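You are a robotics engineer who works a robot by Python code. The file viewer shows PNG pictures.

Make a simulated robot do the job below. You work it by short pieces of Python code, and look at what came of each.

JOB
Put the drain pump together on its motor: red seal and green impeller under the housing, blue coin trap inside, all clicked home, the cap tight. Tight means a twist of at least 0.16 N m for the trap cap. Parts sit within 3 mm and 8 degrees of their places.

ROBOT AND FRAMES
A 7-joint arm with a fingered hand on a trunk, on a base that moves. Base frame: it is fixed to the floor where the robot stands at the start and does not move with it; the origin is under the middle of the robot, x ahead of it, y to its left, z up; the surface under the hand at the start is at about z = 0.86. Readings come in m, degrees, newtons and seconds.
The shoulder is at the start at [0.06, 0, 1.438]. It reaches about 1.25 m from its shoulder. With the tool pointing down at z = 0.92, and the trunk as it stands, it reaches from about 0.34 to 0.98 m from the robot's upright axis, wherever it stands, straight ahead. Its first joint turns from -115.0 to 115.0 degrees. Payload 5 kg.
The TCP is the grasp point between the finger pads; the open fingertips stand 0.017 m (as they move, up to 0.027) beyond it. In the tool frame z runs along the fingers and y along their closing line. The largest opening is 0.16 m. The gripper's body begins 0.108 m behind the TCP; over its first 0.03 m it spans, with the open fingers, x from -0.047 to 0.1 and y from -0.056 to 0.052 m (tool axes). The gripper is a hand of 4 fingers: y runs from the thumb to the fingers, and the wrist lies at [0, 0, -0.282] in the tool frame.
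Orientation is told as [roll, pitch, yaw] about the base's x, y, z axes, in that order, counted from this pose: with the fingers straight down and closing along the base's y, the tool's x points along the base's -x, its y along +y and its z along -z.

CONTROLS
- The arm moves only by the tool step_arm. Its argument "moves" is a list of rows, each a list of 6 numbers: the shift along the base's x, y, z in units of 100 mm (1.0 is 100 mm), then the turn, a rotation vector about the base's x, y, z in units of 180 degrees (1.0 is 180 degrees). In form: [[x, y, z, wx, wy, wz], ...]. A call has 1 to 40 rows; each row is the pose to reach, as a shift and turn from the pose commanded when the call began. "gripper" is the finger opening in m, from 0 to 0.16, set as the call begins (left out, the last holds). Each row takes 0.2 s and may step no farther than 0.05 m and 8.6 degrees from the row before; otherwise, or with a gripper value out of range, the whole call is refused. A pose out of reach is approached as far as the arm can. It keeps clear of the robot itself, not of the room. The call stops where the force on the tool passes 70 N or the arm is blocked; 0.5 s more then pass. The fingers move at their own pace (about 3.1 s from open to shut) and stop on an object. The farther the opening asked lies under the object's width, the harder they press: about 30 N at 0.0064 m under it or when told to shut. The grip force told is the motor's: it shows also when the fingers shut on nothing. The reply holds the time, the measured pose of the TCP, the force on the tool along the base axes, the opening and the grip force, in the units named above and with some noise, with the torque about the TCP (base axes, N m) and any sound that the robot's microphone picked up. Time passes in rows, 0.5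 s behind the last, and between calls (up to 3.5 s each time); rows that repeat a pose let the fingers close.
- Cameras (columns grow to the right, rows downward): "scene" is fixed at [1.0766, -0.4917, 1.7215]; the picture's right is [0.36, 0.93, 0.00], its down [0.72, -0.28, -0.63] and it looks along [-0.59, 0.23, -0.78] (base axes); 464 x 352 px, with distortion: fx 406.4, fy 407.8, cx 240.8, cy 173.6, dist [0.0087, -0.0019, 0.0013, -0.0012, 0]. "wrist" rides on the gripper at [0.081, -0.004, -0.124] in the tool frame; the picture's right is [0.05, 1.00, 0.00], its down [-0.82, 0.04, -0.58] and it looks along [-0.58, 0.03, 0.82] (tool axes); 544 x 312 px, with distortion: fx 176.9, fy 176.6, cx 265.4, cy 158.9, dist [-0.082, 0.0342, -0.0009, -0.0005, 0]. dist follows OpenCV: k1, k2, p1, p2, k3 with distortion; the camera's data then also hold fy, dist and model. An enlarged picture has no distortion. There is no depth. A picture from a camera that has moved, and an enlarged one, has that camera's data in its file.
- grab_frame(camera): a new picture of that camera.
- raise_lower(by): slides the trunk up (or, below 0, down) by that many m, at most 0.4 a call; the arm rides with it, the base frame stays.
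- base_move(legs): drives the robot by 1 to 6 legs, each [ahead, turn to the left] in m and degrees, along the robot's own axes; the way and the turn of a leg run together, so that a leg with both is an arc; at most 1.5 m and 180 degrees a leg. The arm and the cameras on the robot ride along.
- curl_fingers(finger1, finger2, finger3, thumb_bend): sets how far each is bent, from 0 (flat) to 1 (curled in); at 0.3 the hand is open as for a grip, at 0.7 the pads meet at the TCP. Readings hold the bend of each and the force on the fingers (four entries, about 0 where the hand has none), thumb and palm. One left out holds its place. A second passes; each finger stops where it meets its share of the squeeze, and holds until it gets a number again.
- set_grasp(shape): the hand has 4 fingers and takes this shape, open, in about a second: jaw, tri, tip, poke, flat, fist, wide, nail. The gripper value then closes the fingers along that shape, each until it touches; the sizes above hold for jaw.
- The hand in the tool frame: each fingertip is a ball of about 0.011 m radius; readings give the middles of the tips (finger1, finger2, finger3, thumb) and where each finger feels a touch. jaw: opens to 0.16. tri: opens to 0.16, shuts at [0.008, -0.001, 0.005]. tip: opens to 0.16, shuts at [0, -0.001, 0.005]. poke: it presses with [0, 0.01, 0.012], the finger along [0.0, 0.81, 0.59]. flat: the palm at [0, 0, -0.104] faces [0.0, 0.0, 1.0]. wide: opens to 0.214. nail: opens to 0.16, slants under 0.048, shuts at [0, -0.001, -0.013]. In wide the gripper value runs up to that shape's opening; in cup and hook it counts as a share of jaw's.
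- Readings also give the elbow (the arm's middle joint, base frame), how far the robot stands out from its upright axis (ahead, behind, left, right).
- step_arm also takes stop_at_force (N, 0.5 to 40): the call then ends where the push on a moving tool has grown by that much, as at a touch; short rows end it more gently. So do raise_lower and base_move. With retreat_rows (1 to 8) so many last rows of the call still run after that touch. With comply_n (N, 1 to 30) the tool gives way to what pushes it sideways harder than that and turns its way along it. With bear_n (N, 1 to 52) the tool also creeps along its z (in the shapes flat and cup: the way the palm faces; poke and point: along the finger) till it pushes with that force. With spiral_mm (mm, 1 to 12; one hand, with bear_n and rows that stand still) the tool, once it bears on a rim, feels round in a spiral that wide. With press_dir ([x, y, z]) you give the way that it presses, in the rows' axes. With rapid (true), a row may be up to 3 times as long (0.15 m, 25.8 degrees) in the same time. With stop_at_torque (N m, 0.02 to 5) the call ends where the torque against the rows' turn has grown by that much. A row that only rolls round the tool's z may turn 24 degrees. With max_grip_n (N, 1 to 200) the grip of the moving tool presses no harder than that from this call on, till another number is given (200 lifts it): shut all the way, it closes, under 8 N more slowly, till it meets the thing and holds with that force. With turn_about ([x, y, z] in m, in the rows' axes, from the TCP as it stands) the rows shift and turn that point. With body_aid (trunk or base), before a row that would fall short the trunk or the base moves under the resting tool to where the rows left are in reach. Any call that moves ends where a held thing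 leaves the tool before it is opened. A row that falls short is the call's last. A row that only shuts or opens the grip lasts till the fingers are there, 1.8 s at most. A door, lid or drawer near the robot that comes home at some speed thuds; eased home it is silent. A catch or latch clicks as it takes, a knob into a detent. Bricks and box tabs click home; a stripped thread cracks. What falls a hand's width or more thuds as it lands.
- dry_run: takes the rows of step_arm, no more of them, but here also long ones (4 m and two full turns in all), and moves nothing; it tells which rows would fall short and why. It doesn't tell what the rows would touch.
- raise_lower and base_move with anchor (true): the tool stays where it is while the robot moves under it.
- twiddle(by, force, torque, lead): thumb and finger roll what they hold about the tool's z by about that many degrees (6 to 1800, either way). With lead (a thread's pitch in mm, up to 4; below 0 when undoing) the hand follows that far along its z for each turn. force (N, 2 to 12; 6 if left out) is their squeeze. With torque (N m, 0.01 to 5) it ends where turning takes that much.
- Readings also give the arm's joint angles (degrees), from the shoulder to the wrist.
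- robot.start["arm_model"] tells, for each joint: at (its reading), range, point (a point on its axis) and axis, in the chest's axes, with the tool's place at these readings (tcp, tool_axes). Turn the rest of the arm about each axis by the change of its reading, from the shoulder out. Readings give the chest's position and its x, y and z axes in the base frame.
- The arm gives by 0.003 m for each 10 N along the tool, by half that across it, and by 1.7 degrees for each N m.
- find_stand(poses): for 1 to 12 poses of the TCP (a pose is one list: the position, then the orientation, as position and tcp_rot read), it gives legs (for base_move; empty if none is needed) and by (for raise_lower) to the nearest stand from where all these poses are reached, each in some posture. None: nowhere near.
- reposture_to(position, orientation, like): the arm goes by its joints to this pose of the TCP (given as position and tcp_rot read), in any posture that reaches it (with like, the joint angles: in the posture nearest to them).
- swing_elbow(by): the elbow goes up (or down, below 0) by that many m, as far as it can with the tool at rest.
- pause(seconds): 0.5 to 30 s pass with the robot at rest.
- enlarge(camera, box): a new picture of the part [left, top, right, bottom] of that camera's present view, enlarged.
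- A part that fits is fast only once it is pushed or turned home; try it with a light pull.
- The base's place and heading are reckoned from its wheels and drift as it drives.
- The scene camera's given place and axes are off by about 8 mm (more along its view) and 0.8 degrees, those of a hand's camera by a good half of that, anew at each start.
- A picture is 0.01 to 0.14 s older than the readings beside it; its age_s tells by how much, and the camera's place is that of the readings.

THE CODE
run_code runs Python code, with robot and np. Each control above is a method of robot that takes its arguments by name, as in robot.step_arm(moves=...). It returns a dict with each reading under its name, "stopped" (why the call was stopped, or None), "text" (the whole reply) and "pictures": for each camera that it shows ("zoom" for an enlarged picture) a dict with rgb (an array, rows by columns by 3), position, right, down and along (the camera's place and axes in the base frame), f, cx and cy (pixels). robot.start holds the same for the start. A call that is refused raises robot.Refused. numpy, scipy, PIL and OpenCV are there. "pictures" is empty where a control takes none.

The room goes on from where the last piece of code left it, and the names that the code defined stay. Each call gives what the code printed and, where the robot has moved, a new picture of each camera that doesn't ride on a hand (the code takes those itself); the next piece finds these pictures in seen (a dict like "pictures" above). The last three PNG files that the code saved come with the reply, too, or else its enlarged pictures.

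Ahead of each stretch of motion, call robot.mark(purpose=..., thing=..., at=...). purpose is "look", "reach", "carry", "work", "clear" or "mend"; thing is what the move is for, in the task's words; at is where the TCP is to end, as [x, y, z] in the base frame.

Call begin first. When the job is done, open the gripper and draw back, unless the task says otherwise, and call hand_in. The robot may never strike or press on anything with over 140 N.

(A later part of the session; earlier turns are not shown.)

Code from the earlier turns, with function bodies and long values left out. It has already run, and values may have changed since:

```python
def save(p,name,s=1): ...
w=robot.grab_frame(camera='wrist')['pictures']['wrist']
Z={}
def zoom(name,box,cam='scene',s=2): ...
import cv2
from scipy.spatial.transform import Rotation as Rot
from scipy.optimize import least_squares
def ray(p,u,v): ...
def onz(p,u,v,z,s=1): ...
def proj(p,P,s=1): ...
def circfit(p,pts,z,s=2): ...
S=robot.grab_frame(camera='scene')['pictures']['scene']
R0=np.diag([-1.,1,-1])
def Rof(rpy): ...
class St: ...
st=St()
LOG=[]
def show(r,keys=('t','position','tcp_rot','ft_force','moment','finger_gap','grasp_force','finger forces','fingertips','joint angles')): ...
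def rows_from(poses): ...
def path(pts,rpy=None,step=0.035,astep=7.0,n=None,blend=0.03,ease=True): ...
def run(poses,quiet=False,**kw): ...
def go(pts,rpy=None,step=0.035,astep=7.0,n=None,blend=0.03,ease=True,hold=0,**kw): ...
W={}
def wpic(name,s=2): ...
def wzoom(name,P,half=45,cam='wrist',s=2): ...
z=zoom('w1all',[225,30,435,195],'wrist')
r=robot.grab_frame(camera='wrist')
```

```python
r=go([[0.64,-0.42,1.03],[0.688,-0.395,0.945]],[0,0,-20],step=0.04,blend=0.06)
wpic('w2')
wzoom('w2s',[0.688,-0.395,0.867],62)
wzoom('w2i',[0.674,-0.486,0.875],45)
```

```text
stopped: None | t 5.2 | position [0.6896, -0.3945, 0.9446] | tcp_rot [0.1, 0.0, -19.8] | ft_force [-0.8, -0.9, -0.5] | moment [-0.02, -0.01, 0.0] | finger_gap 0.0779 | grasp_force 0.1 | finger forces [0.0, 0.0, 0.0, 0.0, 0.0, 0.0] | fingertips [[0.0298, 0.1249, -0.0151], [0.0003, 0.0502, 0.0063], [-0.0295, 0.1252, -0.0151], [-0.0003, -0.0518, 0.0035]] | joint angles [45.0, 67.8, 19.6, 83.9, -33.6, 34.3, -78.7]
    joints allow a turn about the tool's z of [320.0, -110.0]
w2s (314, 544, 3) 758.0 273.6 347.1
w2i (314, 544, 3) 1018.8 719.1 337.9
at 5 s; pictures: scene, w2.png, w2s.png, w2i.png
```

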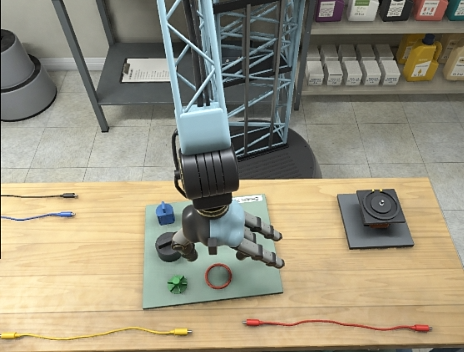

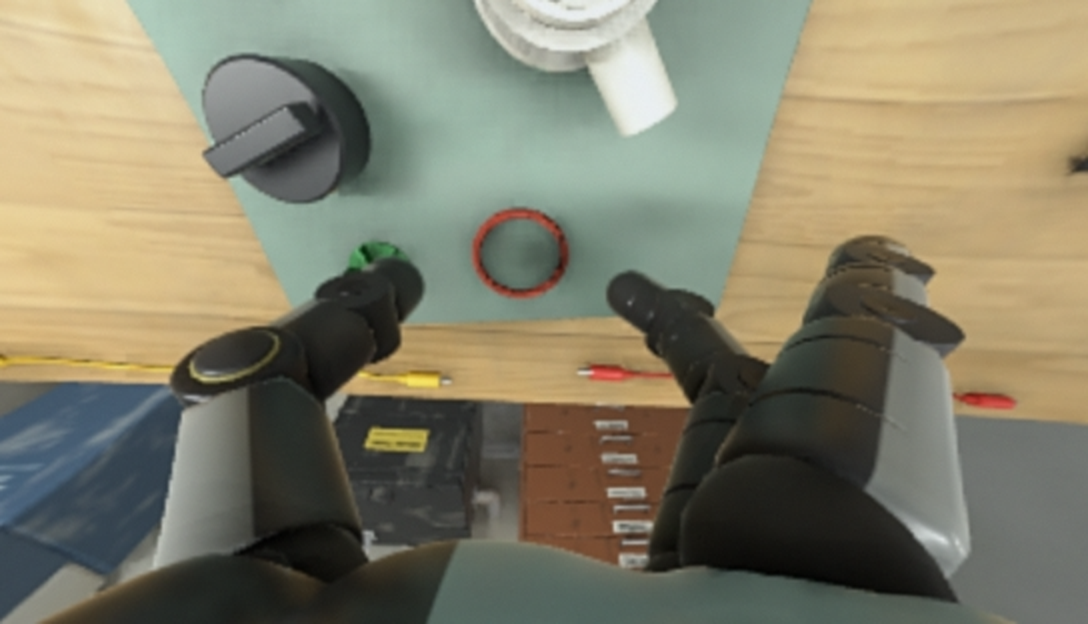

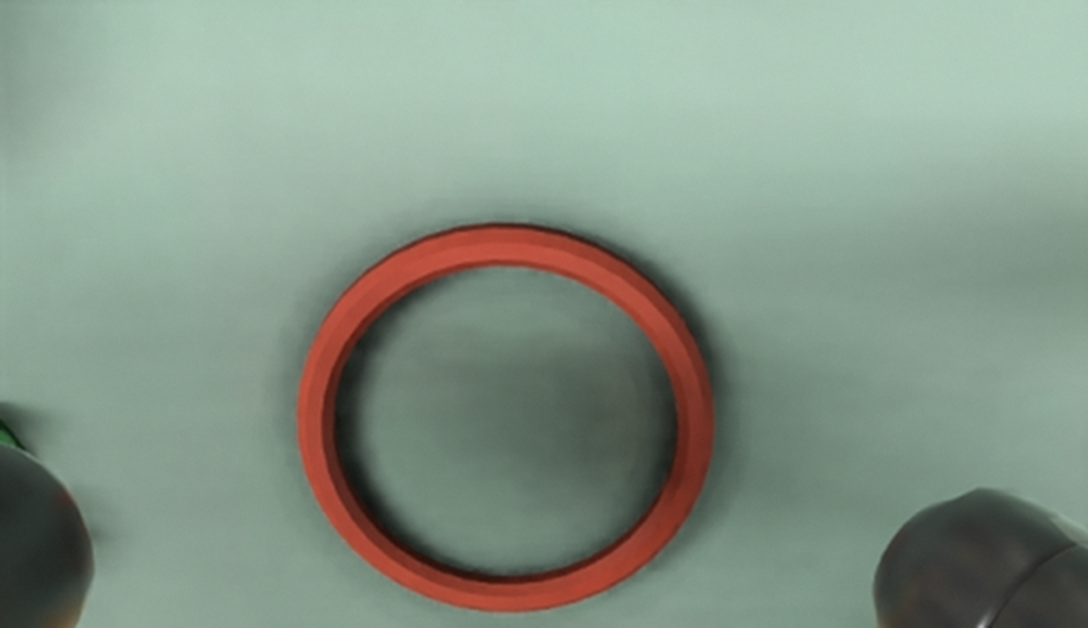

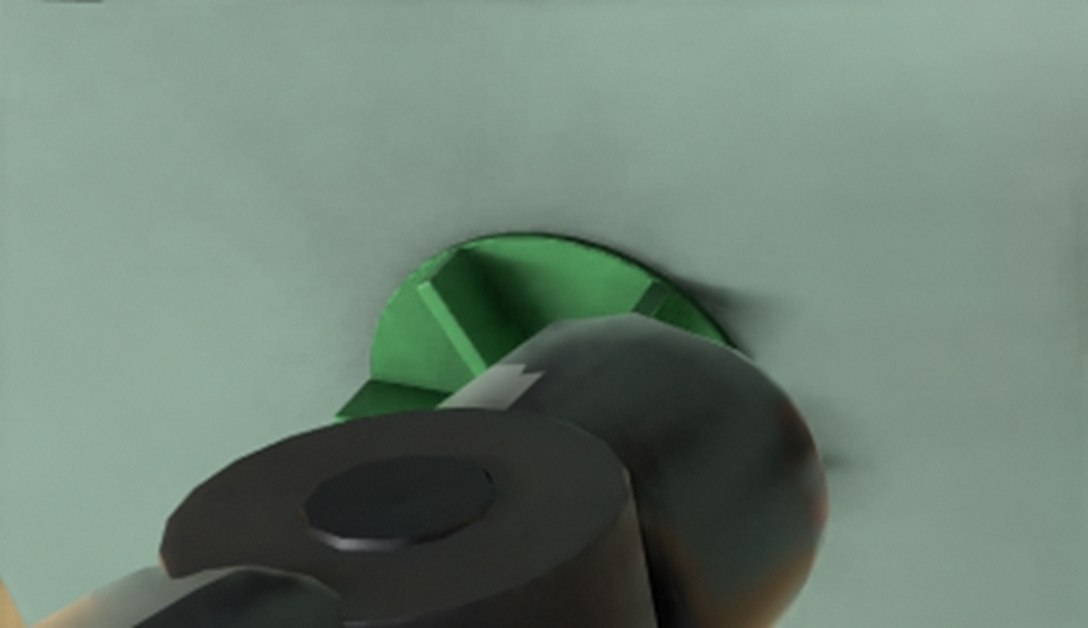

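```python
def Rtool(rpy): return Rof(rpy).as_matrix()@R0
def t2w(p,q): return p['tcp']+Rtool(p['rpy'])@np.array(q)
p=W['w2']
for nm,i in(('w2f',1),('w2th',3)): wzoom(nm,t2w(p,p['tips'][i]),45)
wzoom('w2c',[0.7728,-0.2758,0.865],45)
for z in (.86,.865,.87): print(z,circfit(Z['w2s'],[(297,420),(505,223),(714,420),(505,611),(360,275),(650,275)],z+.0025))
for nm,i in(('w2f',1),('w2th',3)): print(proj(Z[nm],t2w(p,p['tips'][i]),2))
print(Z['w2s']['position'],Rtool(p['rpy']).T@(Z['w2s']['position']-p['tcp']))
for k in W: print(k,Rtool(W[k]['rpy']).T@(W[k]['position']-W[k]['tcp']),Rtool(W[k]['rpy']).T@W[k]['along'])
print(R0.T@(w['position']-np.array(robot.start['position'])),R0.T@w['along'],R0.T@w['right'])
```

```text
w2f (314, 544, 3) 1034.5 -73.7 209.8
w2th (314, 544, 3) 1036.2 634.4 228.5
w2c (314, 544, 3) 998.6 -316.6 223.7
0.86 (array([ 0.7047, -0.4063]), np.float64(0.031084592665106103), np.float64(0.00034823344402710316))
0.865 (array([ 0.7025, -0.4055]), np.float64(0.030330112260604943), np.float64(0.0003397811759626064))
0.87 (array([ 0.7003, -0.4046]), np.float64(0.029575631856104137), np.float64(0.00033132890789924416))
[[538.8563 312.2505]]
[[560.4515 317.5795]]
[ 0.6128 -0.3719  1.0685] [ 0.0799 -0.0045 -0.1239]
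w1 [ 0.0805 -0.007  -0.124 ] [-0.579   0.0317  0.8147]
w2 [ 0.0799 -0.0045 -0.1239] [-0.5767  0.0272  0.8165]
[ 0.0804 -0.005  -0.1242] [-0.5755  0.0287  0.8173] [0.0515 0.9986 0.0013]
at 5 s; pictures: w2f.png, w2th.png, w2c.png
```

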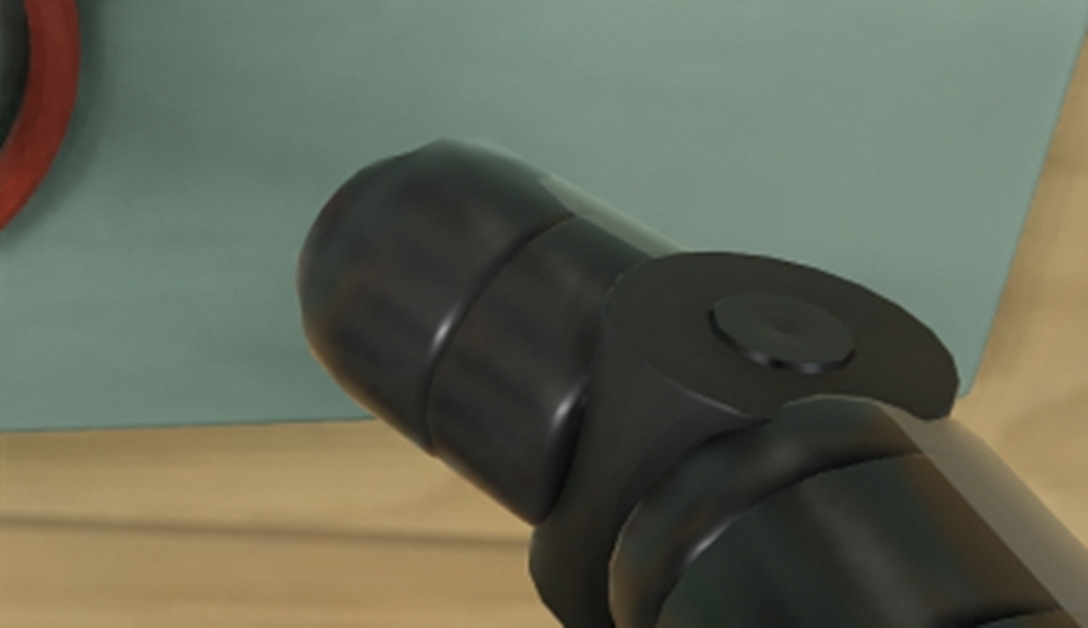

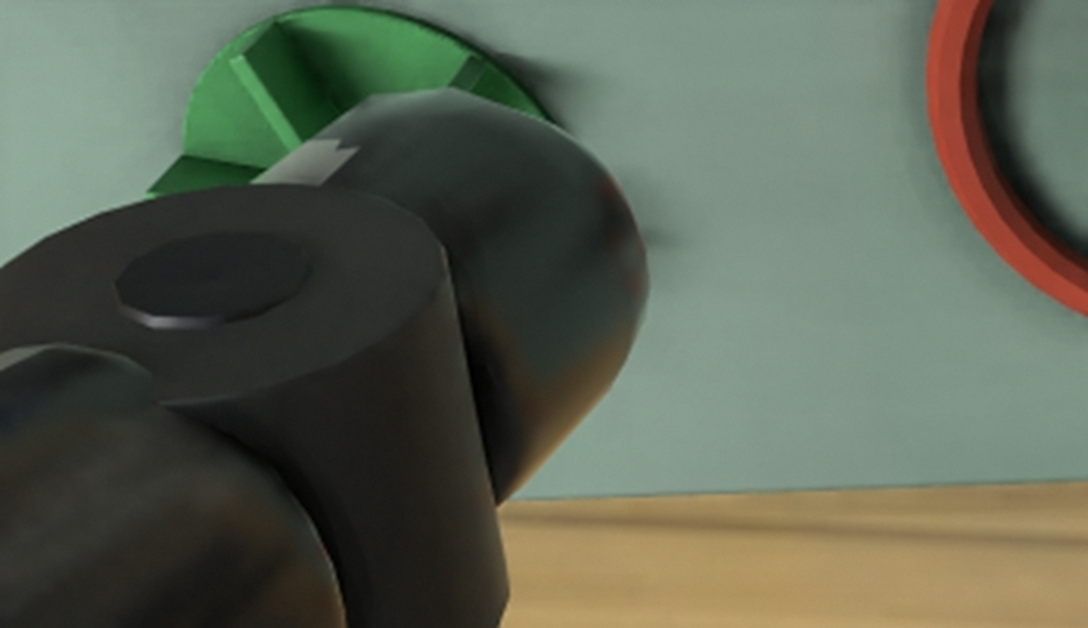

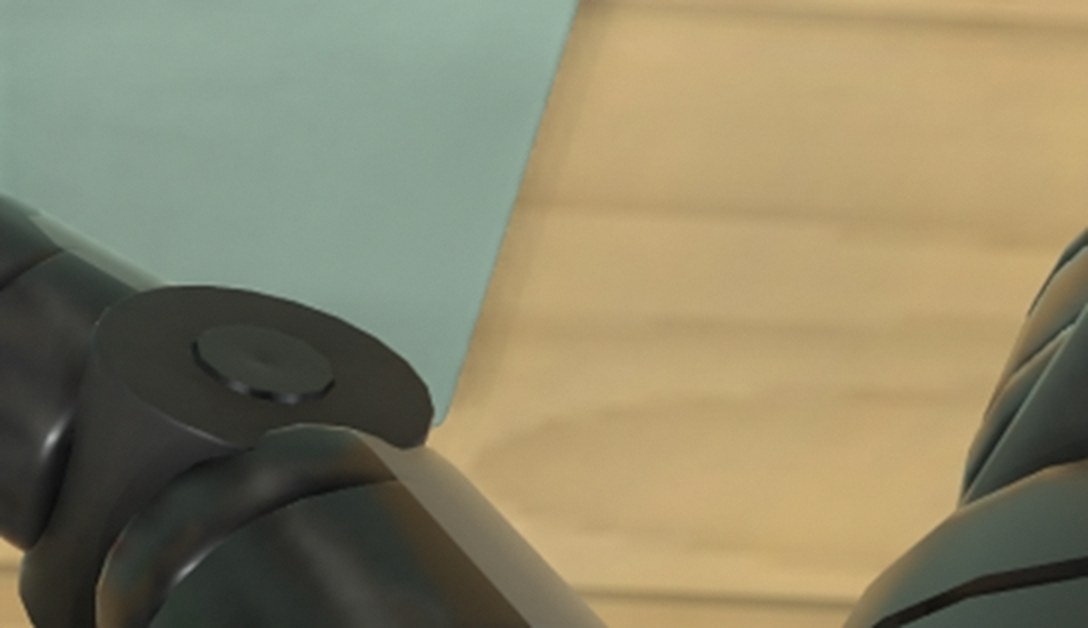

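```python
for k in ['w1h','w1t','w1all','w2s','w2i','w2f','w2th','w2c']: print(k,Z[k]['position'],Z[k]['along'],Z[k]['right'])
for k in W: print(k,W[k]['position'],W[k]['along'],W[k]['right'])
zoom('s2hand',[160,205,300,290])
z=zoom('w2a',[60,0,300,165],'wrist')
z=zoom('w2b',[230,0,440,200],'wrist')
for k in('w2a','w2b'): Z[k]['tcp']=W['w2']['tcp']; Z[k]['rpy']=W['w2']['rpy']
```

```text
w1h [ 0.4511 -0.495   1.1846] [ 0.5735 -0.0498 -0.8176] [0.0869 0.9962 0.0004]
w1t [ 0.4511 -0.495   1.1846] [ 0.5735 -0.0498 -0.8176] [0.0869 0.9962 0.0004]
w1all [ 0.4511 -0.495   1.1846] [ 0.5735 -0.0498 -0.8176] [0.0869 0.9962 0.0004]
w2s [ 0.6128 -0.3719  1.0685] [ 0.5523 -0.1684 -0.8165] [0.2923 0.9564 0.0004]
w2i [ 0.6128 -0.3719  1.0685] [ 0.5523 -0.1684 -0.8165] [0.2923 0.9564 0.0004]
w2f [ 0.6128 -0.3719  1.0685] [ 0.5523 -0.1684 -0.8165] [0.2923 0.9564 0.0004]
w2th [ 0.6128 -0.3719  1.0685] [ 0.5523 -0.1684 -0.8165] [0.2923 0.9564 0.0004]
w2c [ 0.6128 -0.3719  1.0685] [ 0.5523 -0.1684 -0.8165] [0.2923 0.9564 0.0004]
w1 [ 0.4512 -0.495   1.1846] [ 0.5733 -0.05   -0.8178] [0.087  0.9962 0.0001]
w2 [ 0.6128 -0.3719  1.0685] [ 0.5523 -0.1684 -0.8165] [0.2923 0.9564 0.0004]
s2hand (354, 464, 3) 1347.8 267.6 -66.7
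w2a (314, 544, 3) 319.5 433.3 301.4
w2b (314, 544, 3) 263.4 162.3 248.5
at 5 s; pictures: s2hand.png, w2a.png, w2b.png
```

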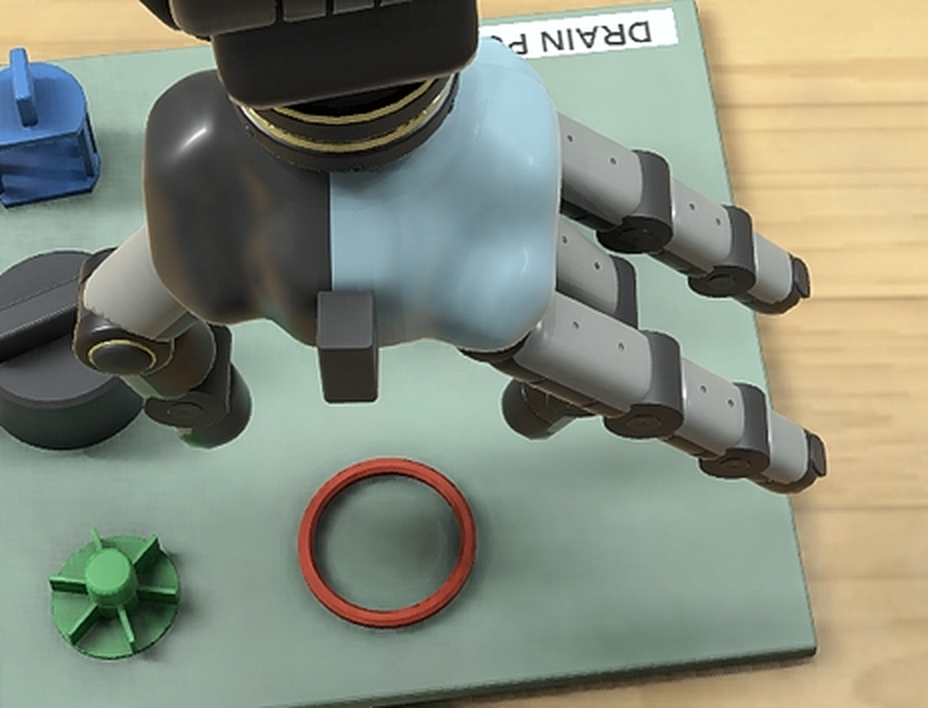

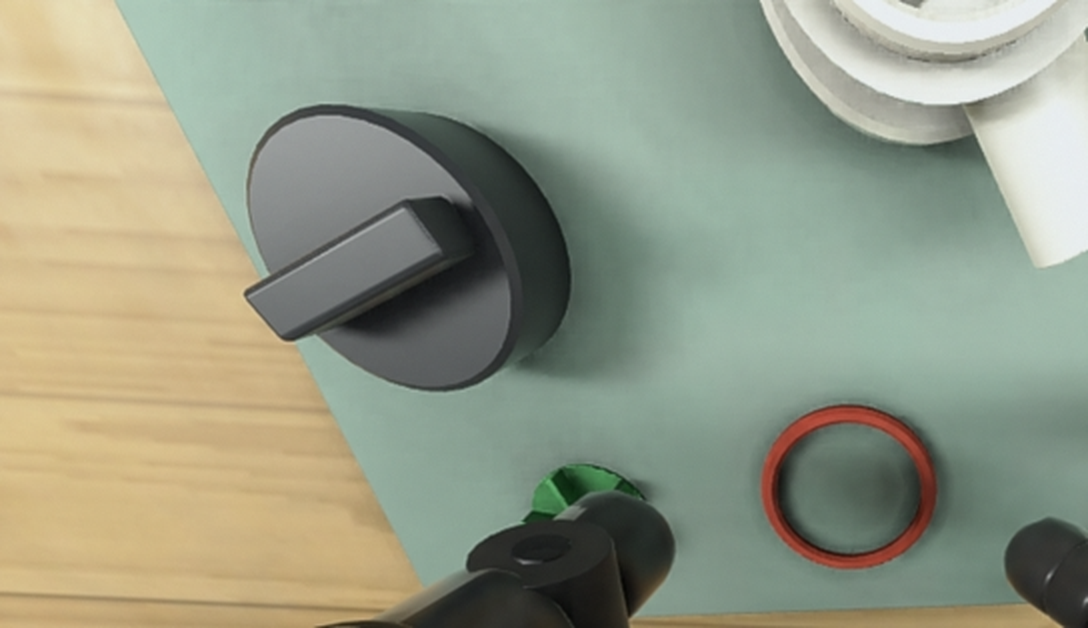

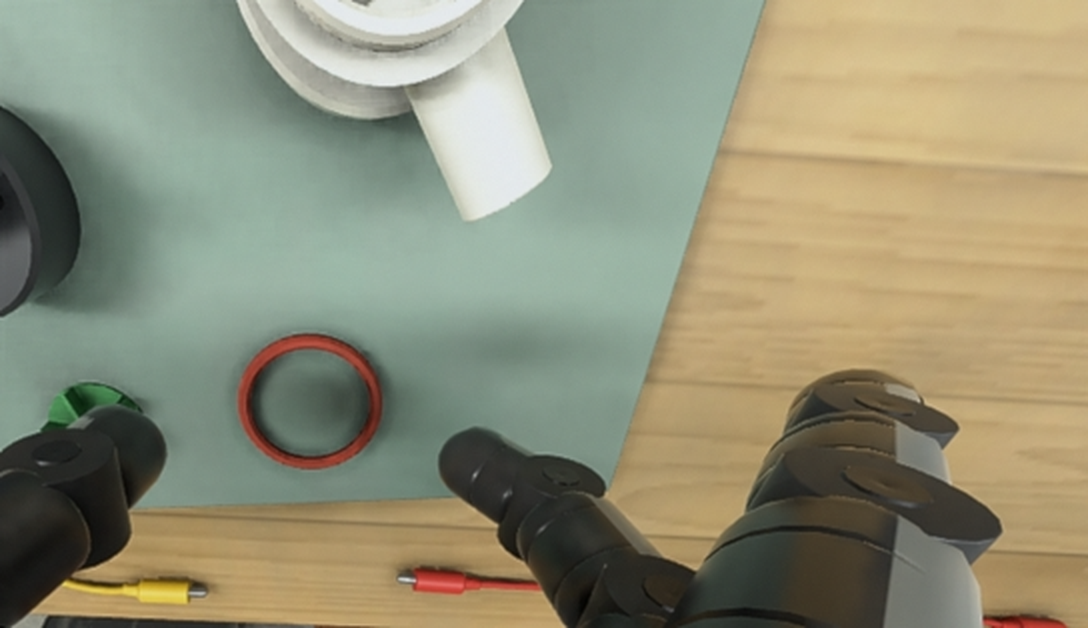

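```python
from scipy import ndimage as ndi
def Rc(p):
    A=np.c_[p['right'],p['down'],p['along']]; U,_,Vt=np.linalg.svd(A); return U@Vt
Mrot=R0.T@Rc(w); Mpos=R0.T@(w['position']-np.array(robot.start['position']))
def toolpose(p):
    R=Rc(p)@Mrot.T; return p['position']-R@Mpos,R
Z['S']=S; Z['w0']=w; Z['w1']=W['w1']; Z['w2']=W['w2']
def isw(p): return np.linalg.norm(np.array(p['position'])-S['position'])>1e-3
def vkey(p): return tuple(np.round(p['position'],3))
for k in Z:
    if isw(Z[k]): print(k,toolpose(Z[k])[0],Rot.from_matrix(toolpose(Z[k])[1]@R0.T).as_euler('xyz',degrees=True))
PAR={}; PRI={}
def par(n,v,s=None):
    PAR[n]=np.array(v,float).ravel(); PRI[n]=(np.array(v,float).ravel(),None if s is None else np.broadcast_to(np.array(s,float),PAR[n].shape))
par('sc',np.zeros(6),[.008,.008,.012,.014,.014,.014]); par('wc',np.zeros(6),[.005,.005,.006,.008,.008,.008])
VIEW={}
def vname(p):
    for n,q in VIEW.items():
        if np.linalg.norm(q-p['position'])<4e-4: return n
    n='v%d'%len(VIEW); VIEW[n]=np.array(p['position']); par(n,np.zeros(6),[.0004]*3+[.001]*3); return n
def cam(p,P=None):
    P=P or PAR; R=Rc(p); o=np.array(p['position'],float)
    if isw(p):
        n=vname(p); d=P['wc']; e=P[n] if n in P else np.zeros(6)
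        tp,_=toolpose(p); Re=Rot.from_rotvec(e[3:]).as_matrix()
        o=tp+Re@(o+R@d[:3]-tp)+e[:3]; R=Re@R@Rot.from_rotvec(d[3:]).as_matrix()
    else:
        d=P['sc']; o=o+R@d[:3]; R=R@Rot.from_rotvec(d[3:]).as_matrix()
    q=dict(p); q.update(position=o,right=R[:,0],down=R[:,1],along=R[:,2]); return q
def tool(p,P=None):
    P=P or PAR; tp,R=toolpose(p); n=vname(p); e=P[n] if n in P else np.zeros(6)
    return tp+e[:3],Rot.from_rotvec(e[3:]).as_matrix()@R
def rays(q,uv):
    uv=np.atleast_2d(np.array(uv,float)); fy=q.get('fy',q['f'])
    if q.get('dist') is not None:
        K=np.array([[q['f'],0,q['cx']],[0,fy,q['cy']],[0,0,1]]); xy=cv2.undistortPointsIter(uv[:,None,:],K,np.array(q['dist'],float),None,None,(3,50,1e-9))[:,0]
    else: xy=np.c_[(uv[:,0]-q['cx'])/q['f'],(uv[:,1]-q['cy'])/fy]
    d=xy[:,:1]*q['right']+xy[:,1:]*q['down']+q['along']; return d/np.linalg.norm(d,axis=1)[:,None]
OBS=[]
def nat(uv,s): return (np.atleast_2d(np.array(uv,float))+.5)/s-.5
# kinds: pt(fn->xyz), circ(fn->(x,y,z,r)), tor(fn->(x,y,z,R,signed r)), ball(fn->(x,y,z,r)), line(fn->(a,b))
def ob(img,kind,fn,uv,s=2,sig=0.8,tag=''):
    if isw(Z[img]): vname(Z[img])
    OBS.append(dict(img=img,kind=kind,fn=fn,uv=nat(uv,s),sig=sig,tag=tag))
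def resid(o,P,q=None):
    q=q or cam(Z[o['img']],P); g=o['fn'](P); k=o['kind']; O=q['position']
    if k=='pt': return (proj(q,g)-o['uv']).ravel()
    d=rays(q,o['uv'])
    if k in('circ','tor'):
        X=O+d*((g[2]-O[2])/d[:,2])[:,None]; v=X[:,:2]-np.array(g[:2]); rr=np.linalg.norm(v,axis=1); n=np.c_[v/rr[:,None],np.zeros(len(v))]
        t=np.c_[-n[:,1],n[:,0],np.zeros(len(v))]; m=np.cross(t,d); m/=np.linalg.norm(m,axis=1)[:,None]; c=np.abs((m*n).sum(1))
        e=(rr-g[3])*c-(g[4] if k=='tor' else 0)
        return e*q['f']/np.linalg.norm(X-O,axis=1)
    if k=='ball':
        v=np.array(g[:3])-O; L=np.linalg.norm(v); return (np.linalg.norm(np.cross(d,v),axis=1)-g[3])*q['f']/L
    if k=='line':
        n=np.cross(np.array(g[0])-O,np.array(g[1])-O); return d@(n/np.linalg.norm(n))*q['f']
def solve(free=None,verbose=True,obs=None):
    obs=obs or OBS; names=free or list(PAR); idx=np.cumsum([0]+[len(PAR[n]) for n in names])
    def un(x):
        P=dict(PAR); P.update({n:x[idx[i]:idx[i+1]] for i,n in enumerate(names)}); return P
    def f(x):
        P=un(x); C={}; out=[]
        for o in obs:
            if o['img'] not in C: C[o['img']]=cam(Z[o['img']],P)
            e=resid(o,P,C[o['img']])/o['sig']; out.append(np.sign(e)*np.sqrt(8*(np.sqrt(1+e*e/4)-1)))
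        for n in names:
            if PRI[n][1] is not None: out.append((P[n]-PRI[n][0])/PRI[n][1])
        return np.concatenate(out)
    x0=np.concatenate([PAR[n] for n in names]); s=least_squares(f,x0,x_scale=1e-3,method='lm' ,max_nfev=6000)
    PAR.update(un(s.x)); cov=np.linalg.pinv(s.jac.T@s.jac); sd=np.sqrt(np.diag(cov))
    if verbose:
        for i,n in enumerate(names): print(n,PAR[n],'+-',np.round(sd[idx[i]:idx[i+1]]*1000,1))
        for o in obs:
            e=resid(o,PAR)
            if np.sqrt((e**2).mean())>1.3*o['sig']: print('  big',o['img'],o['kind'],o['tag'],np.round(e,1))
par('zm',[.865],.01)
for n,v in dict(A=(.439,-.504),B=(.5146,-.2085),C=(.7728,-.2758),D=(.695,-.5686),L1=(.52,-.22),L2=(.535,-.22)).items(): par(n,v,.1)
mp=lambda n:(lambda P:np.r_[P[n],P['zm']])
for img,n,uv,s in [('trap','A',(154,152),2),('w1all','A',(254,70),2),('f3','A',(89,250),2),('w1all','B',(899,193),2),('S','B',(793,582),3),('s2hand','C',(815,648),2),('w2c','C',(443,425),2),('w1all','D',(204,541),2),('S','D',(429,922),3),
   ('housing','L1',(897,92),2),('housing','L2',(906,153),2),('w1all','L1',(878,203),2),('w1all','L2',(858,240),2),('w1h','L2',(1048,101),2)]:
    ob(img,'pt',mp(n),uv,s,1.0,n)
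ml=lambda a,b:(lambda P:(np.r_[P[a],P['zm']],np.r_[P[b],P['zm']]))
ob('w2b','line',ml('B','C'),[(767,0),(720,150),(648,375)],tag='BC'); ob('w2a','line',ml('A','D'),[(116,0),(245,245),(426,584)],tag='AD'); ob('w2b','line',ml('C','D'),[(135,507),(450,496)],tag='CD')
par('seal',[.70,-.40,.0275,.0025],[.1,.1,.01,.002])
so=lambda sg:(lambda P:(P['seal'][0],P['seal'][1],P['zm'][0]+P['seal'][3],P['seal'][2],sg*P['seal'][3]))
ob('imp','tor',so(1),[(541,345),(705,190),(865,335),(700,498),(590,238),(820,232),(590,455),(818,450)],tag='seal')
ob('imp','tor',so(-1),[(570,345),(705,217),(838,340),(700,468)],tag='seal')
ob('w2s','tor',so(1),[(297,420),(505,223),(714,420),(505,611)],tag='seal'); ob('w2s','tor',so(-1),[(334,420),(505,266),(678,420),(505,577)],tag='seal')
ob('w1all','tor',so(1),[(425,522),(470,557)],tag='seal')
par('cap',[.595,-.48,.031,.029],[.1,.1,.01,.01])
cb=lambda P:(P['cap'][0],P['cap'][1],P['zm'][0]+.0005,P['cap'][2]); ct=lambda P:(P['cap'][0],P['cap'][1],P['zm'][0]+P['cap'][3],P['cap'][2])
ob('cap','circ',cb,[(302,430),(360,493),(440,511),(530,487),(595,420),(611,360)],tag='cb'); ob('cap','circ',ct,[(268,310),(594,270),(420,437),(560,370)],tag='ct')
ob('w2a','circ',cb,[(571,275),(540,185),(470,126),(550,345)],tag='cb'); ob('w2a','circ',ct,[(522,290),(440,391),(330,105),(420,137),(500,367)],tag='ct')
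ob('w1t','circ',cb,[(485,452),(410,483),(556,485)],tag='cb'); ob('w1t','circ',ct,[(379,585),(594,585),(485,494)],tag='ct')
par('imp',[.683,-.49,.0215],[.1,.1,.01]); idc=lambda P:(P['imp'][0],P['imp'][1],P['zm'][0]+.001,P['imp'][2])
ob('imp','circ',idc,[(92,450),(205,555),(326,430),(290,518)],tag='imp'); ob('w2i','circ',idc,[(370,360),(420,268),(520,233),(620,255),(700,312)],tag='imp',sig=1.5)
par('hou',[.575,-.345,.0343,.085,.0215],[.1,.1,.01,.02,.01])
hb=lambda P:(P['hou'][0],P['hou'][1],P['zm'][0]+.0005,P['hou'][2]); hi=lambda P:(P['hou'][0],P['hou'][1],P['zm'][0]+P['hou'][3],P['hou'][4])
ob('housing','circ',hb,[(275,490),(330,567),(430,600),(520,580)],tag='hb'); ob('w1h','circ',hb,[(133,370),(160,270),(220,205),(275,171),(450,156)],tag='hb',sig=1.5)
ob('housing','circ',hi,[(316,215),(430,122),(542,215),(430,311)],tag='hi'); ob('w1h','circ',hi,[(400,585),(610,411),(706,495),(480,455)],tag='hi',sig=1.5)
ob('w1all','circ',hi,[(624,410),(690,350),(733,387),(665,441)],tag='hi')
tips2=np.array([[0.030,0.125,-0.0151],[0.0,0.0502,0.0063],[-0.030,0.125,-0.0151],[0.0,-0.0518,0.0035]])
def tb(img,q,r): return lambda P:np.r_[tool(Z[img],P)[0]+tool(Z[img],P)[1]@np.array(q),r]
ob('w2f','ball',tb('w2',tips2[1],.011),[(297,280),(308,225),(345,180),(310,340),(345,392)],sig=3,tag='f2')
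ob('w2th','ball',tb('w2',tips2[3],.013),[(649,275),(630,205),(570,137),(630,350),(608,390)],sig=3,tag='th')
ob('s2hand','ball',tb('w2',tips2[1],.011),[(502,405),(512,428),(533,439),(512,383)],sig=1,tag='f2')
ob('s2hand','ball',tb('w2',tips2[3],.013),[(251,405),(240,433),(215,448)],sig=1,tag='th')
import time; t=time.time(); solve(); print(time.time()-t)
```

```text
f2 [ 0.3731 -0.6385  1.0939] [0. 0. 0.]
f3 [ 0.3731 -0.6385  1.0939] [0. 0. 0.]
w1h [ 0.5314 -0.5009  1.0604] [ 0.0908  0.0393 -7.9401]
w1t [ 0.5314 -0.5009  1.0604] [ 0.0908  0.0393 -7.9401]
w1all [ 0.5314 -0.5009  1.0604] [ 0.0908  0.0393 -7.9401]
w2s [ 0.6903 -0.3945  0.9444] [  0.1005  -0.0771 -19.9469]
w2i [ 0.6903 -0.3945  0.9444] [  0.1005  -0.0771 -19.9469]
w2f [ 0.6903 -0.3945  0.9444] [  0.1005  -0.0771 -19.9469]
w2th [ 0.6903 -0.3945  0.9444] [  0.1005  -0.0771 -19.9469]
w2c [ 0.6903 -0.3945  0.9444] [  0.1005  -0.0771 -19.9469]
w2a [ 0.6903 -0.3945  0.9444] [  0.1005  -0.0771 -19.9469]
w2b [ 0.6903 -0.3945  0.9444] [  0.1005  -0.0771 -19.9469]
w0 [ 0.3731 -0.6385  1.0939] [0. 0. 0.]
w1 [ 0.5314 -0.501   1.0603] [ 0.0744  0.0538 -7.9438]
w2 [ 0.6903 -0.3945  0.9444] [  0.1005  -0.0771 -19.9469]
sc [-0.0038 -0.0006  0.0049 -0.0181  0.0051 -0.0032] +- [3.2 3.2 2.4 3.5 3.7 2.2]
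wc [ 0.0067  0.0032  0.0008  0.0028  0.003  -0.0018] +- [0.4 0.5 0.5 3.1 2.3 2.4]
zm [0.8679] +- [0.8]
A [ 0.463  -0.5062] +- [0.8 0.7]
B [ 0.5356 -0.2165] +- [1.1 1.3]
C [ 0.7885 -0.2802] +- [0.9 0.8]
D [ 0.7128 -0.5685] +- [1.2 1.1]
L1 [ 0.5388 -0.2249] +- [0.9 1.1]
L2 [ 0.5541 -0.229 ] +- [0.8 1. ]
v0 [-0.0002  0.0001 -0.0001  0.0003  0.0003  0.0001] +- [0.4 0.3 0.4 0.9 1.  0.9]
v1 [ 0.0003  0.0001  0.0002  0.0003 -0.0005 -0.0002] +- [0.4 0.4 0.4 1.  1.  1. ]
v2 [-0.0001 -0.0002 -0.0001 -0.0005  0.0004  0.0001] +- [0.4 0.4 0.4 1.  1.  1. ]
seal [ 0.7058 -0.3992  0.0271  0.0026] +- [0.5 0.5 0.1 0.1]
cap [ 0.6056 -0.4809  0.0301  0.0312] +- [0.5 0.5 0.1 0.5]
imp [ 0.6912 -0.4888  0.0211] +- [0.5 0.5 0.1]
hou [ 0.5861 -0.3441  0.0347  0.0843  0.021 ] +- [0.6 0.6 0.3 0.6 0.1]
  big f3 pt A [0.4 3. ]
  big s2hand pt C [ 0.3 -1.9]
  big s2hand ball f2 [-0.9 -0.3  0.7 -2.5]
13.214662551879883
at 5 s; pictures: none, as the robot has not moved
```

```python
zoom('ft1',[240,225,300,271],s=3)
zoom('ft2',[168,235,228,281],s=3)
```

```text
ft1 (354, 464, 3) 3141.7 6.3 -395.5
ft2 (354, 464, 3) 3146.0 562.3 -472.9
at 5 s; pictures: ft1.png, ft2.png
```

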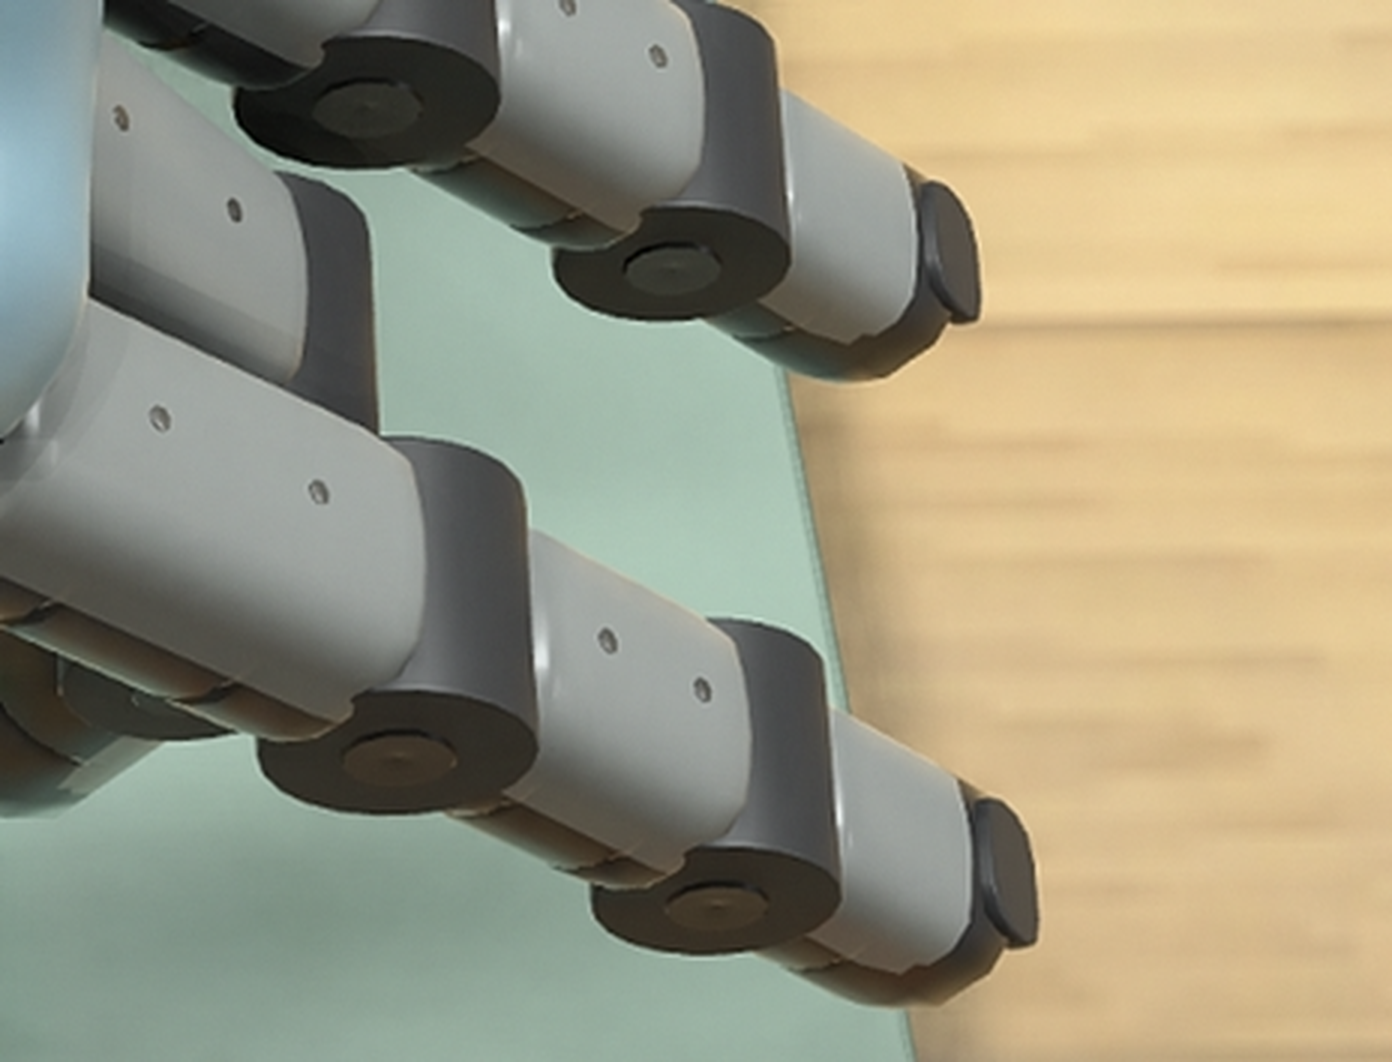

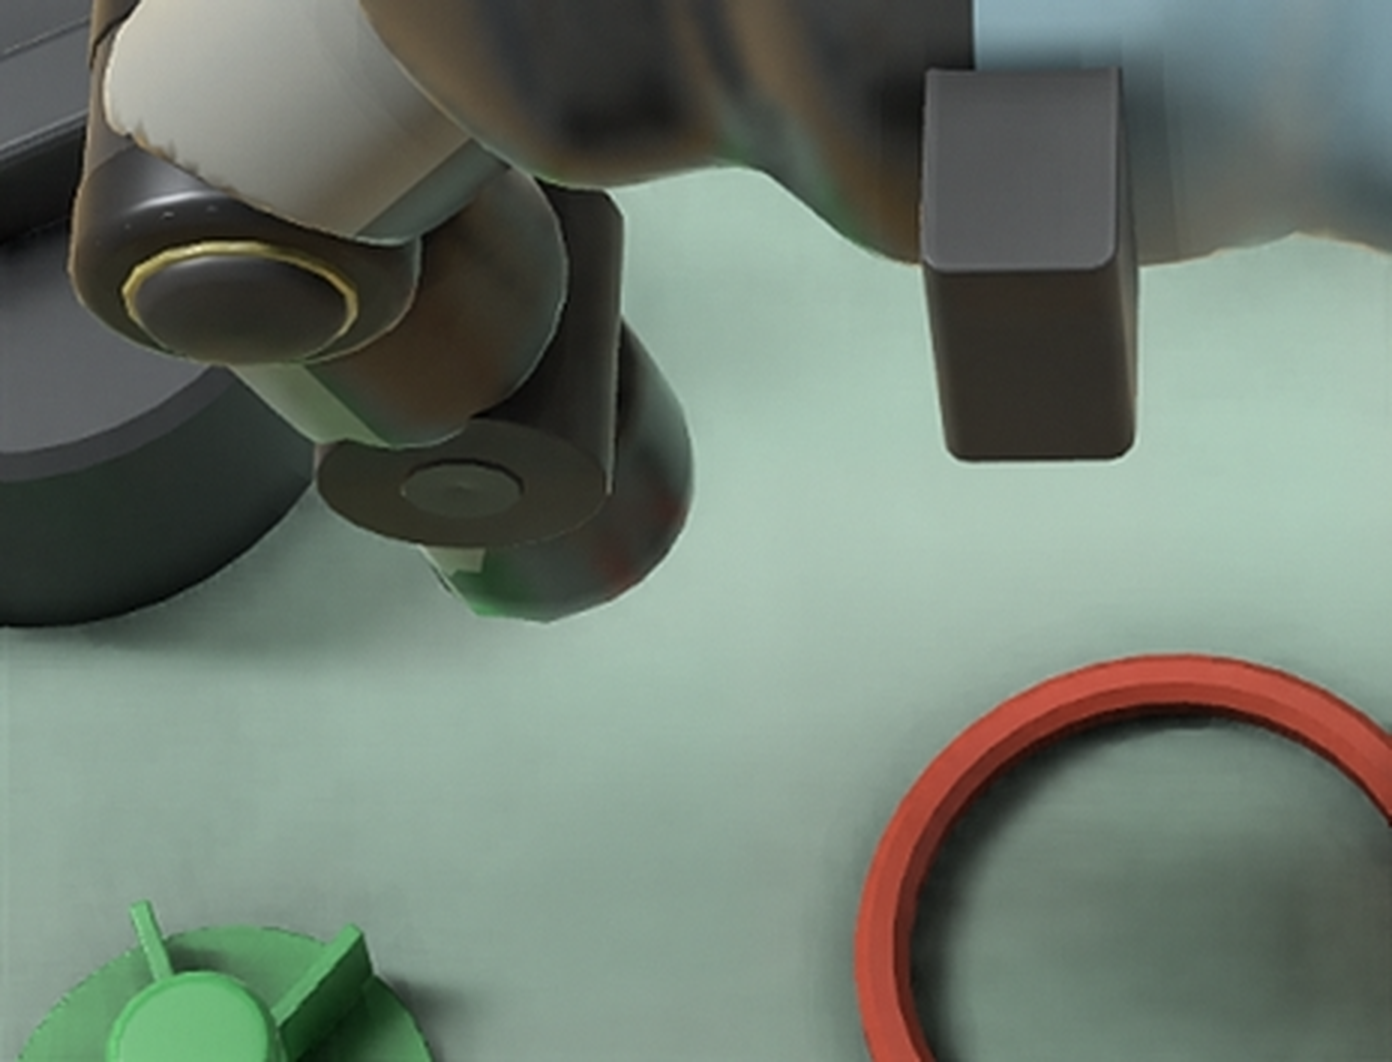

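```python
def now():
    p=robot.grab_frame(camera='wrist')['pictures']['wrist']; tp,R=toolpose(p)
    return tp,Rot.from_matrix(R@R0.T).as_euler('xyz',degrees=True)
def sync():
    tp,e=now(); print('sync',tp,e,'was',st.p,st.rpy); st.p=tp.copy()
sync()
yv=lambda a:np.array([-np.sin(np.radians(a)),np.cos(np.radians(a)),0])
xv=lambda a:np.array([np.cos(np.radians(a)),np.sin(np.radians(a)),0])
tg=np.r_[PAR['seal'][:2],0.890]
r=go([tg+[0,0,0.025],tg],gripper=0.066,step=0.02,hold=1)
print(now())
wzoom('w3',np.r_[PAR['seal'][:2],0.87],75)
wzoom('s3',[0.688,-0.395,0.87],45,'scene')
```

```text
sync [ 0.6903 -0.3945  0.9444] [  0.1005  -0.0771 -19.9469] was [ 0.688 -0.395  0.945] [  0.   0. -20.]
stopped: None | t 6.6 | position [0.7037, -0.4008, 0.8897] | tcp_rot [0.1, -0.1, -19.8] | ft_force [-0.1, -0.4, -0.6] | moment [-0.01, 0.01, -0.01] | finger_gap 0.0651 | grasp_force 0.0 | finger forces [0.0, 0.0, 0.0, 0.0, 0.0, 0.0] | fingertips [[0.0298, 0.1249, -0.0151], [0.0002, 0.043, 0.0055], [-0.0295, 0.1252, -0.0151], [-0.0002, -0.0464, 0.0038]] | joint angles [43.7, 74.2, 18.9, 77.3, -33.9, 34.2, -79.5]
    joints allow a turn about the tool's z of [310.0, -110.0]
(array([ 0.7052, -0.3992,  0.891 ]), array([  0.0823,  -0.0397, -19.7243]))
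w3 (314, 544, 3) 626.7 265.7 225.6
s3 (354, 464, 3) 2098.3 349.3 -343.7
at 7 s; pictures: scene, w3.png, s3.png
```

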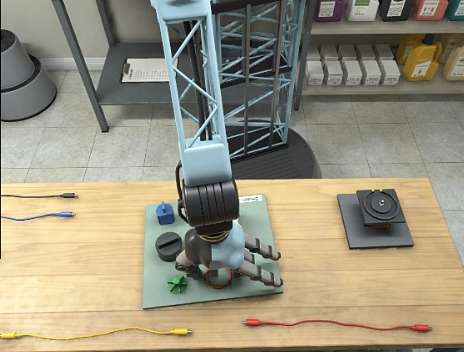

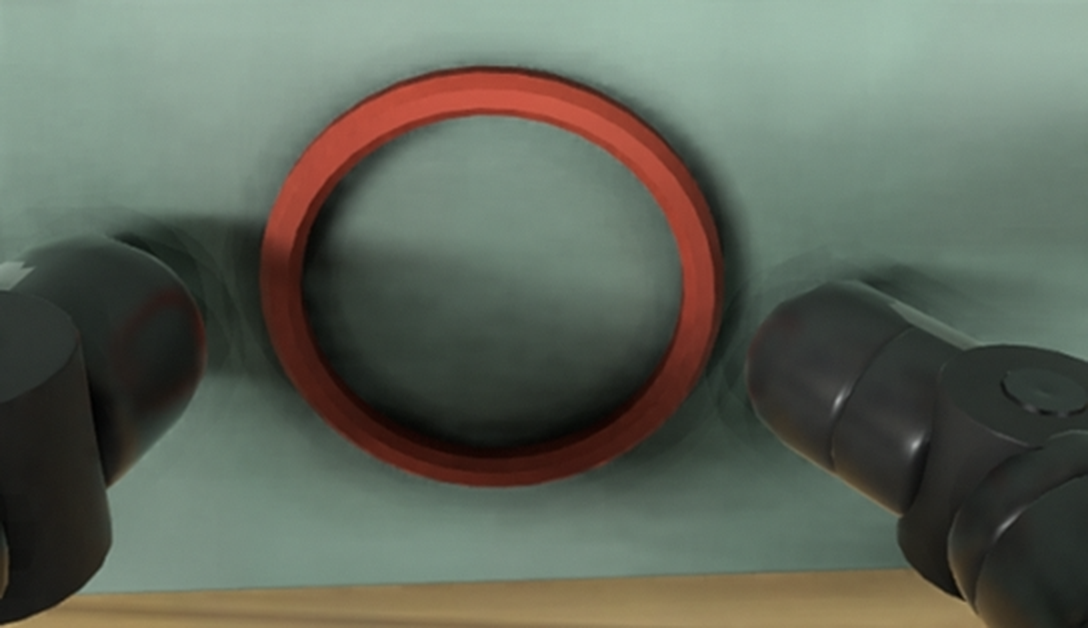

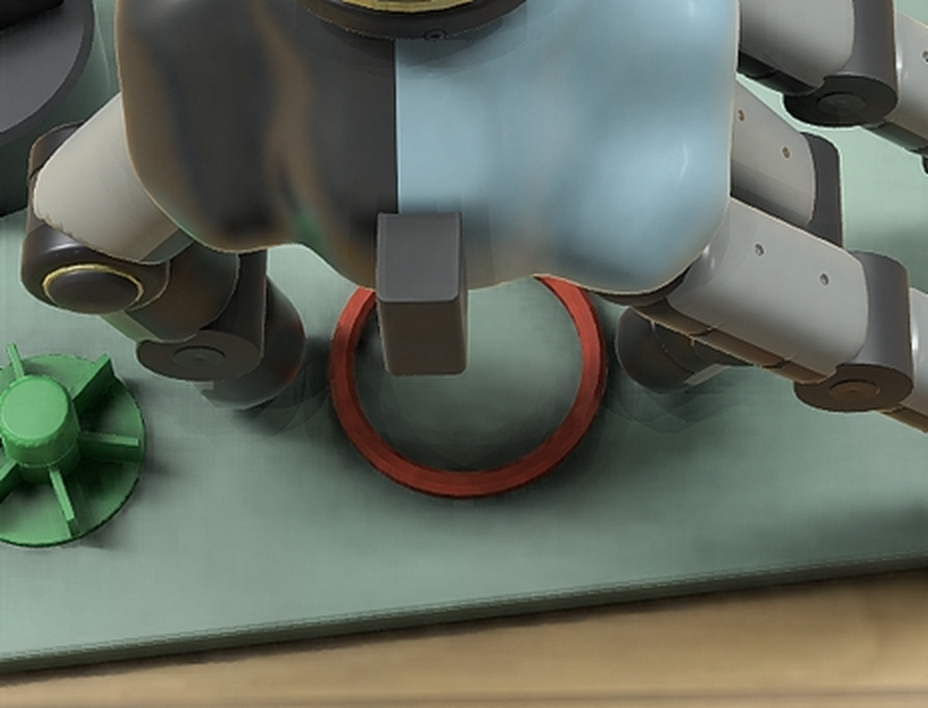

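```python
Mpos=np.array([0.0808,-0.004,-0.1239])
def edge_refine(img,uv,nrm,k=3,sig=0.8):
    I=Z[img]['rgb'].astype(float); out=[]; wts=[]
    ts=np.arange(-k,k+.01,.25)
    G=[ndi.gaussian_filter(I[...,c],sig) for c in range(3)]
    for (u,v),n in zip(uv,nrm):
        t=np.array([-n[1],n[0]]); pr=0
        for a in(-1.5,0,1.5): pr=pr+np.array([ndi.map_coordinates(g,[v+ts*n[1]+a*t[1],u+ts*n[0]+a*t[0]],order=3,mode='nearest',prefilter=False) for g in G])/3
        gr=np.linalg.norm(np.gradient(pr,axis=1),axis=0)*4; i=gr.argmax()
        out.append([u+ts[i]*n[0],v+ts[i]*n[1]]); wts.append(gr[i] if 0<i<len(ts)-1 else 0)
    return np.array(out),np.array(wts)
def snap(o,k=3):
    q=cam(Z[o['img']]); e0=resid(o,PAR,q); uv=o['uv']
    gu=resid(dict(o,uv=uv+[.1,0]),PAR,q)-e0; gv=resid(dict(o,uv=uv+[0,.1]),PAR,q)-e0
    n=np.c_[gu,gv]; n/=np.linalg.norm(n,axis=1)[:,None]
    u2,wt=edge_refine(o['img'],uv,n,k); uv=uv.copy(); uv[wt>3]=u2[wt>3]; o['uv']=uv
n0=len(OBS)
ob('w3','tor',so(1),[(261,280),(490,66),(724,280),(490,487),(330,130),(655,130),(335,430),(655,425)],tag='seal'); ob('w3','tor',so(-1),[(303,280),(490,114),(682,280)],tag='seal')
tips3=np.array([[0,0.0435,0.0057],[0,-0.0464,0.0038]])
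ob('w3','ball',tb('w3',tips3[0],.011),[(748,360),(762,320),(757,397),(780,428)],sig=2,tag='f2')
ob('w3','ball',tb('w3',tips3[1],.013),[(206,335),(195,295),(160,260),(196,378)],sig=2,tag='th')
ob('s3','ball',tb('w3',tips3[0],.011),[(616,340),(625,368),(650,388),(624,316)],sig=1,tag='f2')
ob('s3','ball',tb('w3',tips3[1],.013),[(305,340),(296,375),(262,403)],sig=1,tag='th')
for o in OBS:
    if o['kind']!='pt': snap(o,2)
solve()
tp,R=tool(Z['w3']); print(tp,R.T@(np.r_[PAR['seal'][:2],PAR['zm']]-tp))
```

```text
sc [-0.0017  0.0023  0.0068 -0.0145  0.0016 -0.0036] +- [3.1 3.1 2.  3.3 3.5 2. ]
wc [ 0.0049  0.0036  0.0009  0.002   0.0064 -0.002 ] +- [0.4 0.5 0.4 2.6 2.1 2.2]
zm [0.8698] +- [0.5]
A [ 0.4632 -0.5069] +- [0.8 0.7]
B [ 0.5351 -0.2183] +- [1.  1.1]
C [ 0.7874 -0.2812] +- [0.7 0.6]
D [ 0.7125 -0.5679] +- [1.1 1. ]
L1 [ 0.5384 -0.2264] +- [0.8 0.9]
L2 [ 0.5537 -0.2304] +- [0.7 0.8]
v0 [-0.0002  0.0003 -0.      0.0001  0.0003  0.0004] +- [0.3 0.3 0.4 0.9 1.  0.9]
v1 [ 0.0003  0.0001  0.0002  0.0003 -0.0005 -0.0002] +- [0.4 0.4 0.4 1.  1.  1. ]
v2 [-0.0005  0.0001  0.0004 -0.0004  0.0005  0.    ] +- [0.3 0.3 0.3 1.  1.  1. ]
seal [ 0.705  -0.3998  0.027   0.0026] +- [0.4 0.3 0.1 0. ]
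cap [ 0.6054 -0.4815  0.03    0.0312] +- [0.4 0.4 0.1 0.5]
imp [ 0.6908 -0.489   0.0212] +- [0.4 0.4 0.1]
hou [ 0.5859 -0.3452  0.0347  0.0838  0.021 ] +- [0.5 0.4 0.2 0.5 0.1]
v3 [ 0.0004 -0.0005 -0.0006  0.     -0.     -0.    ] +- [0.3 0.3 0.3 1.  1.  1. ]
  big f3 pt A [0.4 3.5]
  big s2hand pt C [ 0.2 -2.1]
[ 0.7057 -0.4008  0.8907] [0.001  0.0007 0.0209]
at 7 s; pictures: none, as the robot has not moved
```

```python
tp,e=now(); st.p=tp.copy()
d=-0.001*xv(-20)+0.001*yv(-20)
p1=st.p+d+[0,0,-0.003]
r=run([(p1,st.rpy)]*5,bear_n=3); print(now())
r=run([(st.p.copy(),st.rpy)]*5,bear_n=3,gripper=0.0,max_grip_n=5); print(now()); print(r['text'])
wzoom('w4',np.r_[PAR['seal'][:2],0.87],75)
wzoom('s4',[0.688,-0.395,0.87],45,'scene')
```

```text
stopped: None | t 7.8 | position [0.7051, -0.399, 0.8878] | tcp_rot [0.1, -0.1, -19.8] | ft_force [0.9, -0.8, 3.5] | moment [0.1, -0.04, -0.03] | finger_gap 0.0651 | grasp_force 0.0 | finger forces [0.0, 3.4, 0.0, 0.0, 0.0, 0.0] | fingertips [[0.0299, 0.1242, -0.0134], [0.0002, 0.043, 0.0055], [-0.0302, 0.1236, -0.0143], [-0.0002, -0.0464, 0.0038]] | joint angles [43.8, 74.4, 19.0, 77.4, -33.8, 33.8, -79.6]
    mean force [0.0, -0.12, 3.34]
    touch [None, [0.001, 0.0432, 0.0189], None, None]
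    joints allow a turn about the tool's z of [310.0, -110.0]
(array([ 0.7047, -0.3997,  0.8876]), array([  0.3913,  -0.1782, -19.805 ]))
stopped: None | t 9.9 | position [0.7043, -0.3984, 0.8878] | tcp_rot [0.0, 0.0, -19.8] | ft_force [0.9, 0.8, 3.9] | moment [0.01, -0.02, -0.01] | finger_gap 0.0455 | grasp_force 4.3 | finger forces [0.0, 3.6, 0.0, 0.0, 2.6, 0.0] | fingertips [[0.0303, 0.1086, -0.0016], [-0.0011, 0.0328, 0.0066], [-0.0297, 0.1078, -0.0022], [-0.0004, -0.0332, 0.0036]] | joint angles [43.6, 74.3, 18.8, 77.5, -33.9, 33.8, -79.4]
    mean force [0.46, 0.57, 3.61]
    touch [None, [-0.0004, 0.0295, 0.0131], None, [-0.0005, -0.029, 0.0133]]
    joints allow a turn about the tool's z of [310.0, -110.0]
(array([ 0.7044, -0.3985,  0.8884]), array([  0.0043,  -0.1347, -19.7806]))
t: 9.9
position: [0.7043, -0.3984, 0.8878]
tcp_rot: [0.0, 0.0, -19.8]
ft_force: [0.9, 0.8, 3.9]
mean force: [0.46, 0.57, 3.61]
moment: [0.01, -0.02, -0.01]
finger_gap: 0.0455
grasp_force: 4.3
shape: tip
bend: [0.16, 0.59, 0.16, 0.59]
finger forces: [0.0, 3.6, 0.0, 0.0, 2.6, 0.0]
fingertips: [[0.0303, 0.1086, -0.0016], [-0.0011, 0.0328, 0.0066], [-0.0297, 0.1078, -0.0022], [-0.0004, -0.0332, 0.0036]]
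touch: [-, [-0.0004, 0.0295, 0.0131], -, [-0.0005, -0.029, 0.0133]]
joint angles: [43.6, 74.3, 18.8, 77.5, -33.9, 33.8, -79.4]
elbow: [0.4223, -0.3267, 1.5357]
joints allow a turn about the tool's z of: [310.0, -110.0]
trunk travel left (down, up): [-0.793, 0.197]
robot x, y, heading: [-0.0004, 0.001, 0.3]
stands out: [0.784, 0.31, 0.35, 0.484]
chest position: [0.0004, -0.0004, 1.436]
chest axes: [[1.0, 0.0, 0.0], [0.0, 1.0, 0.0], [0.0, 0.0, 1.0]]
w4 (314, 544, 3) 628.0 277.0 214.7
s4 (354, 464, 3) 2098.3 349.3 -343.7
at 10 s; pictures: scene, w4.png, s4.png
```

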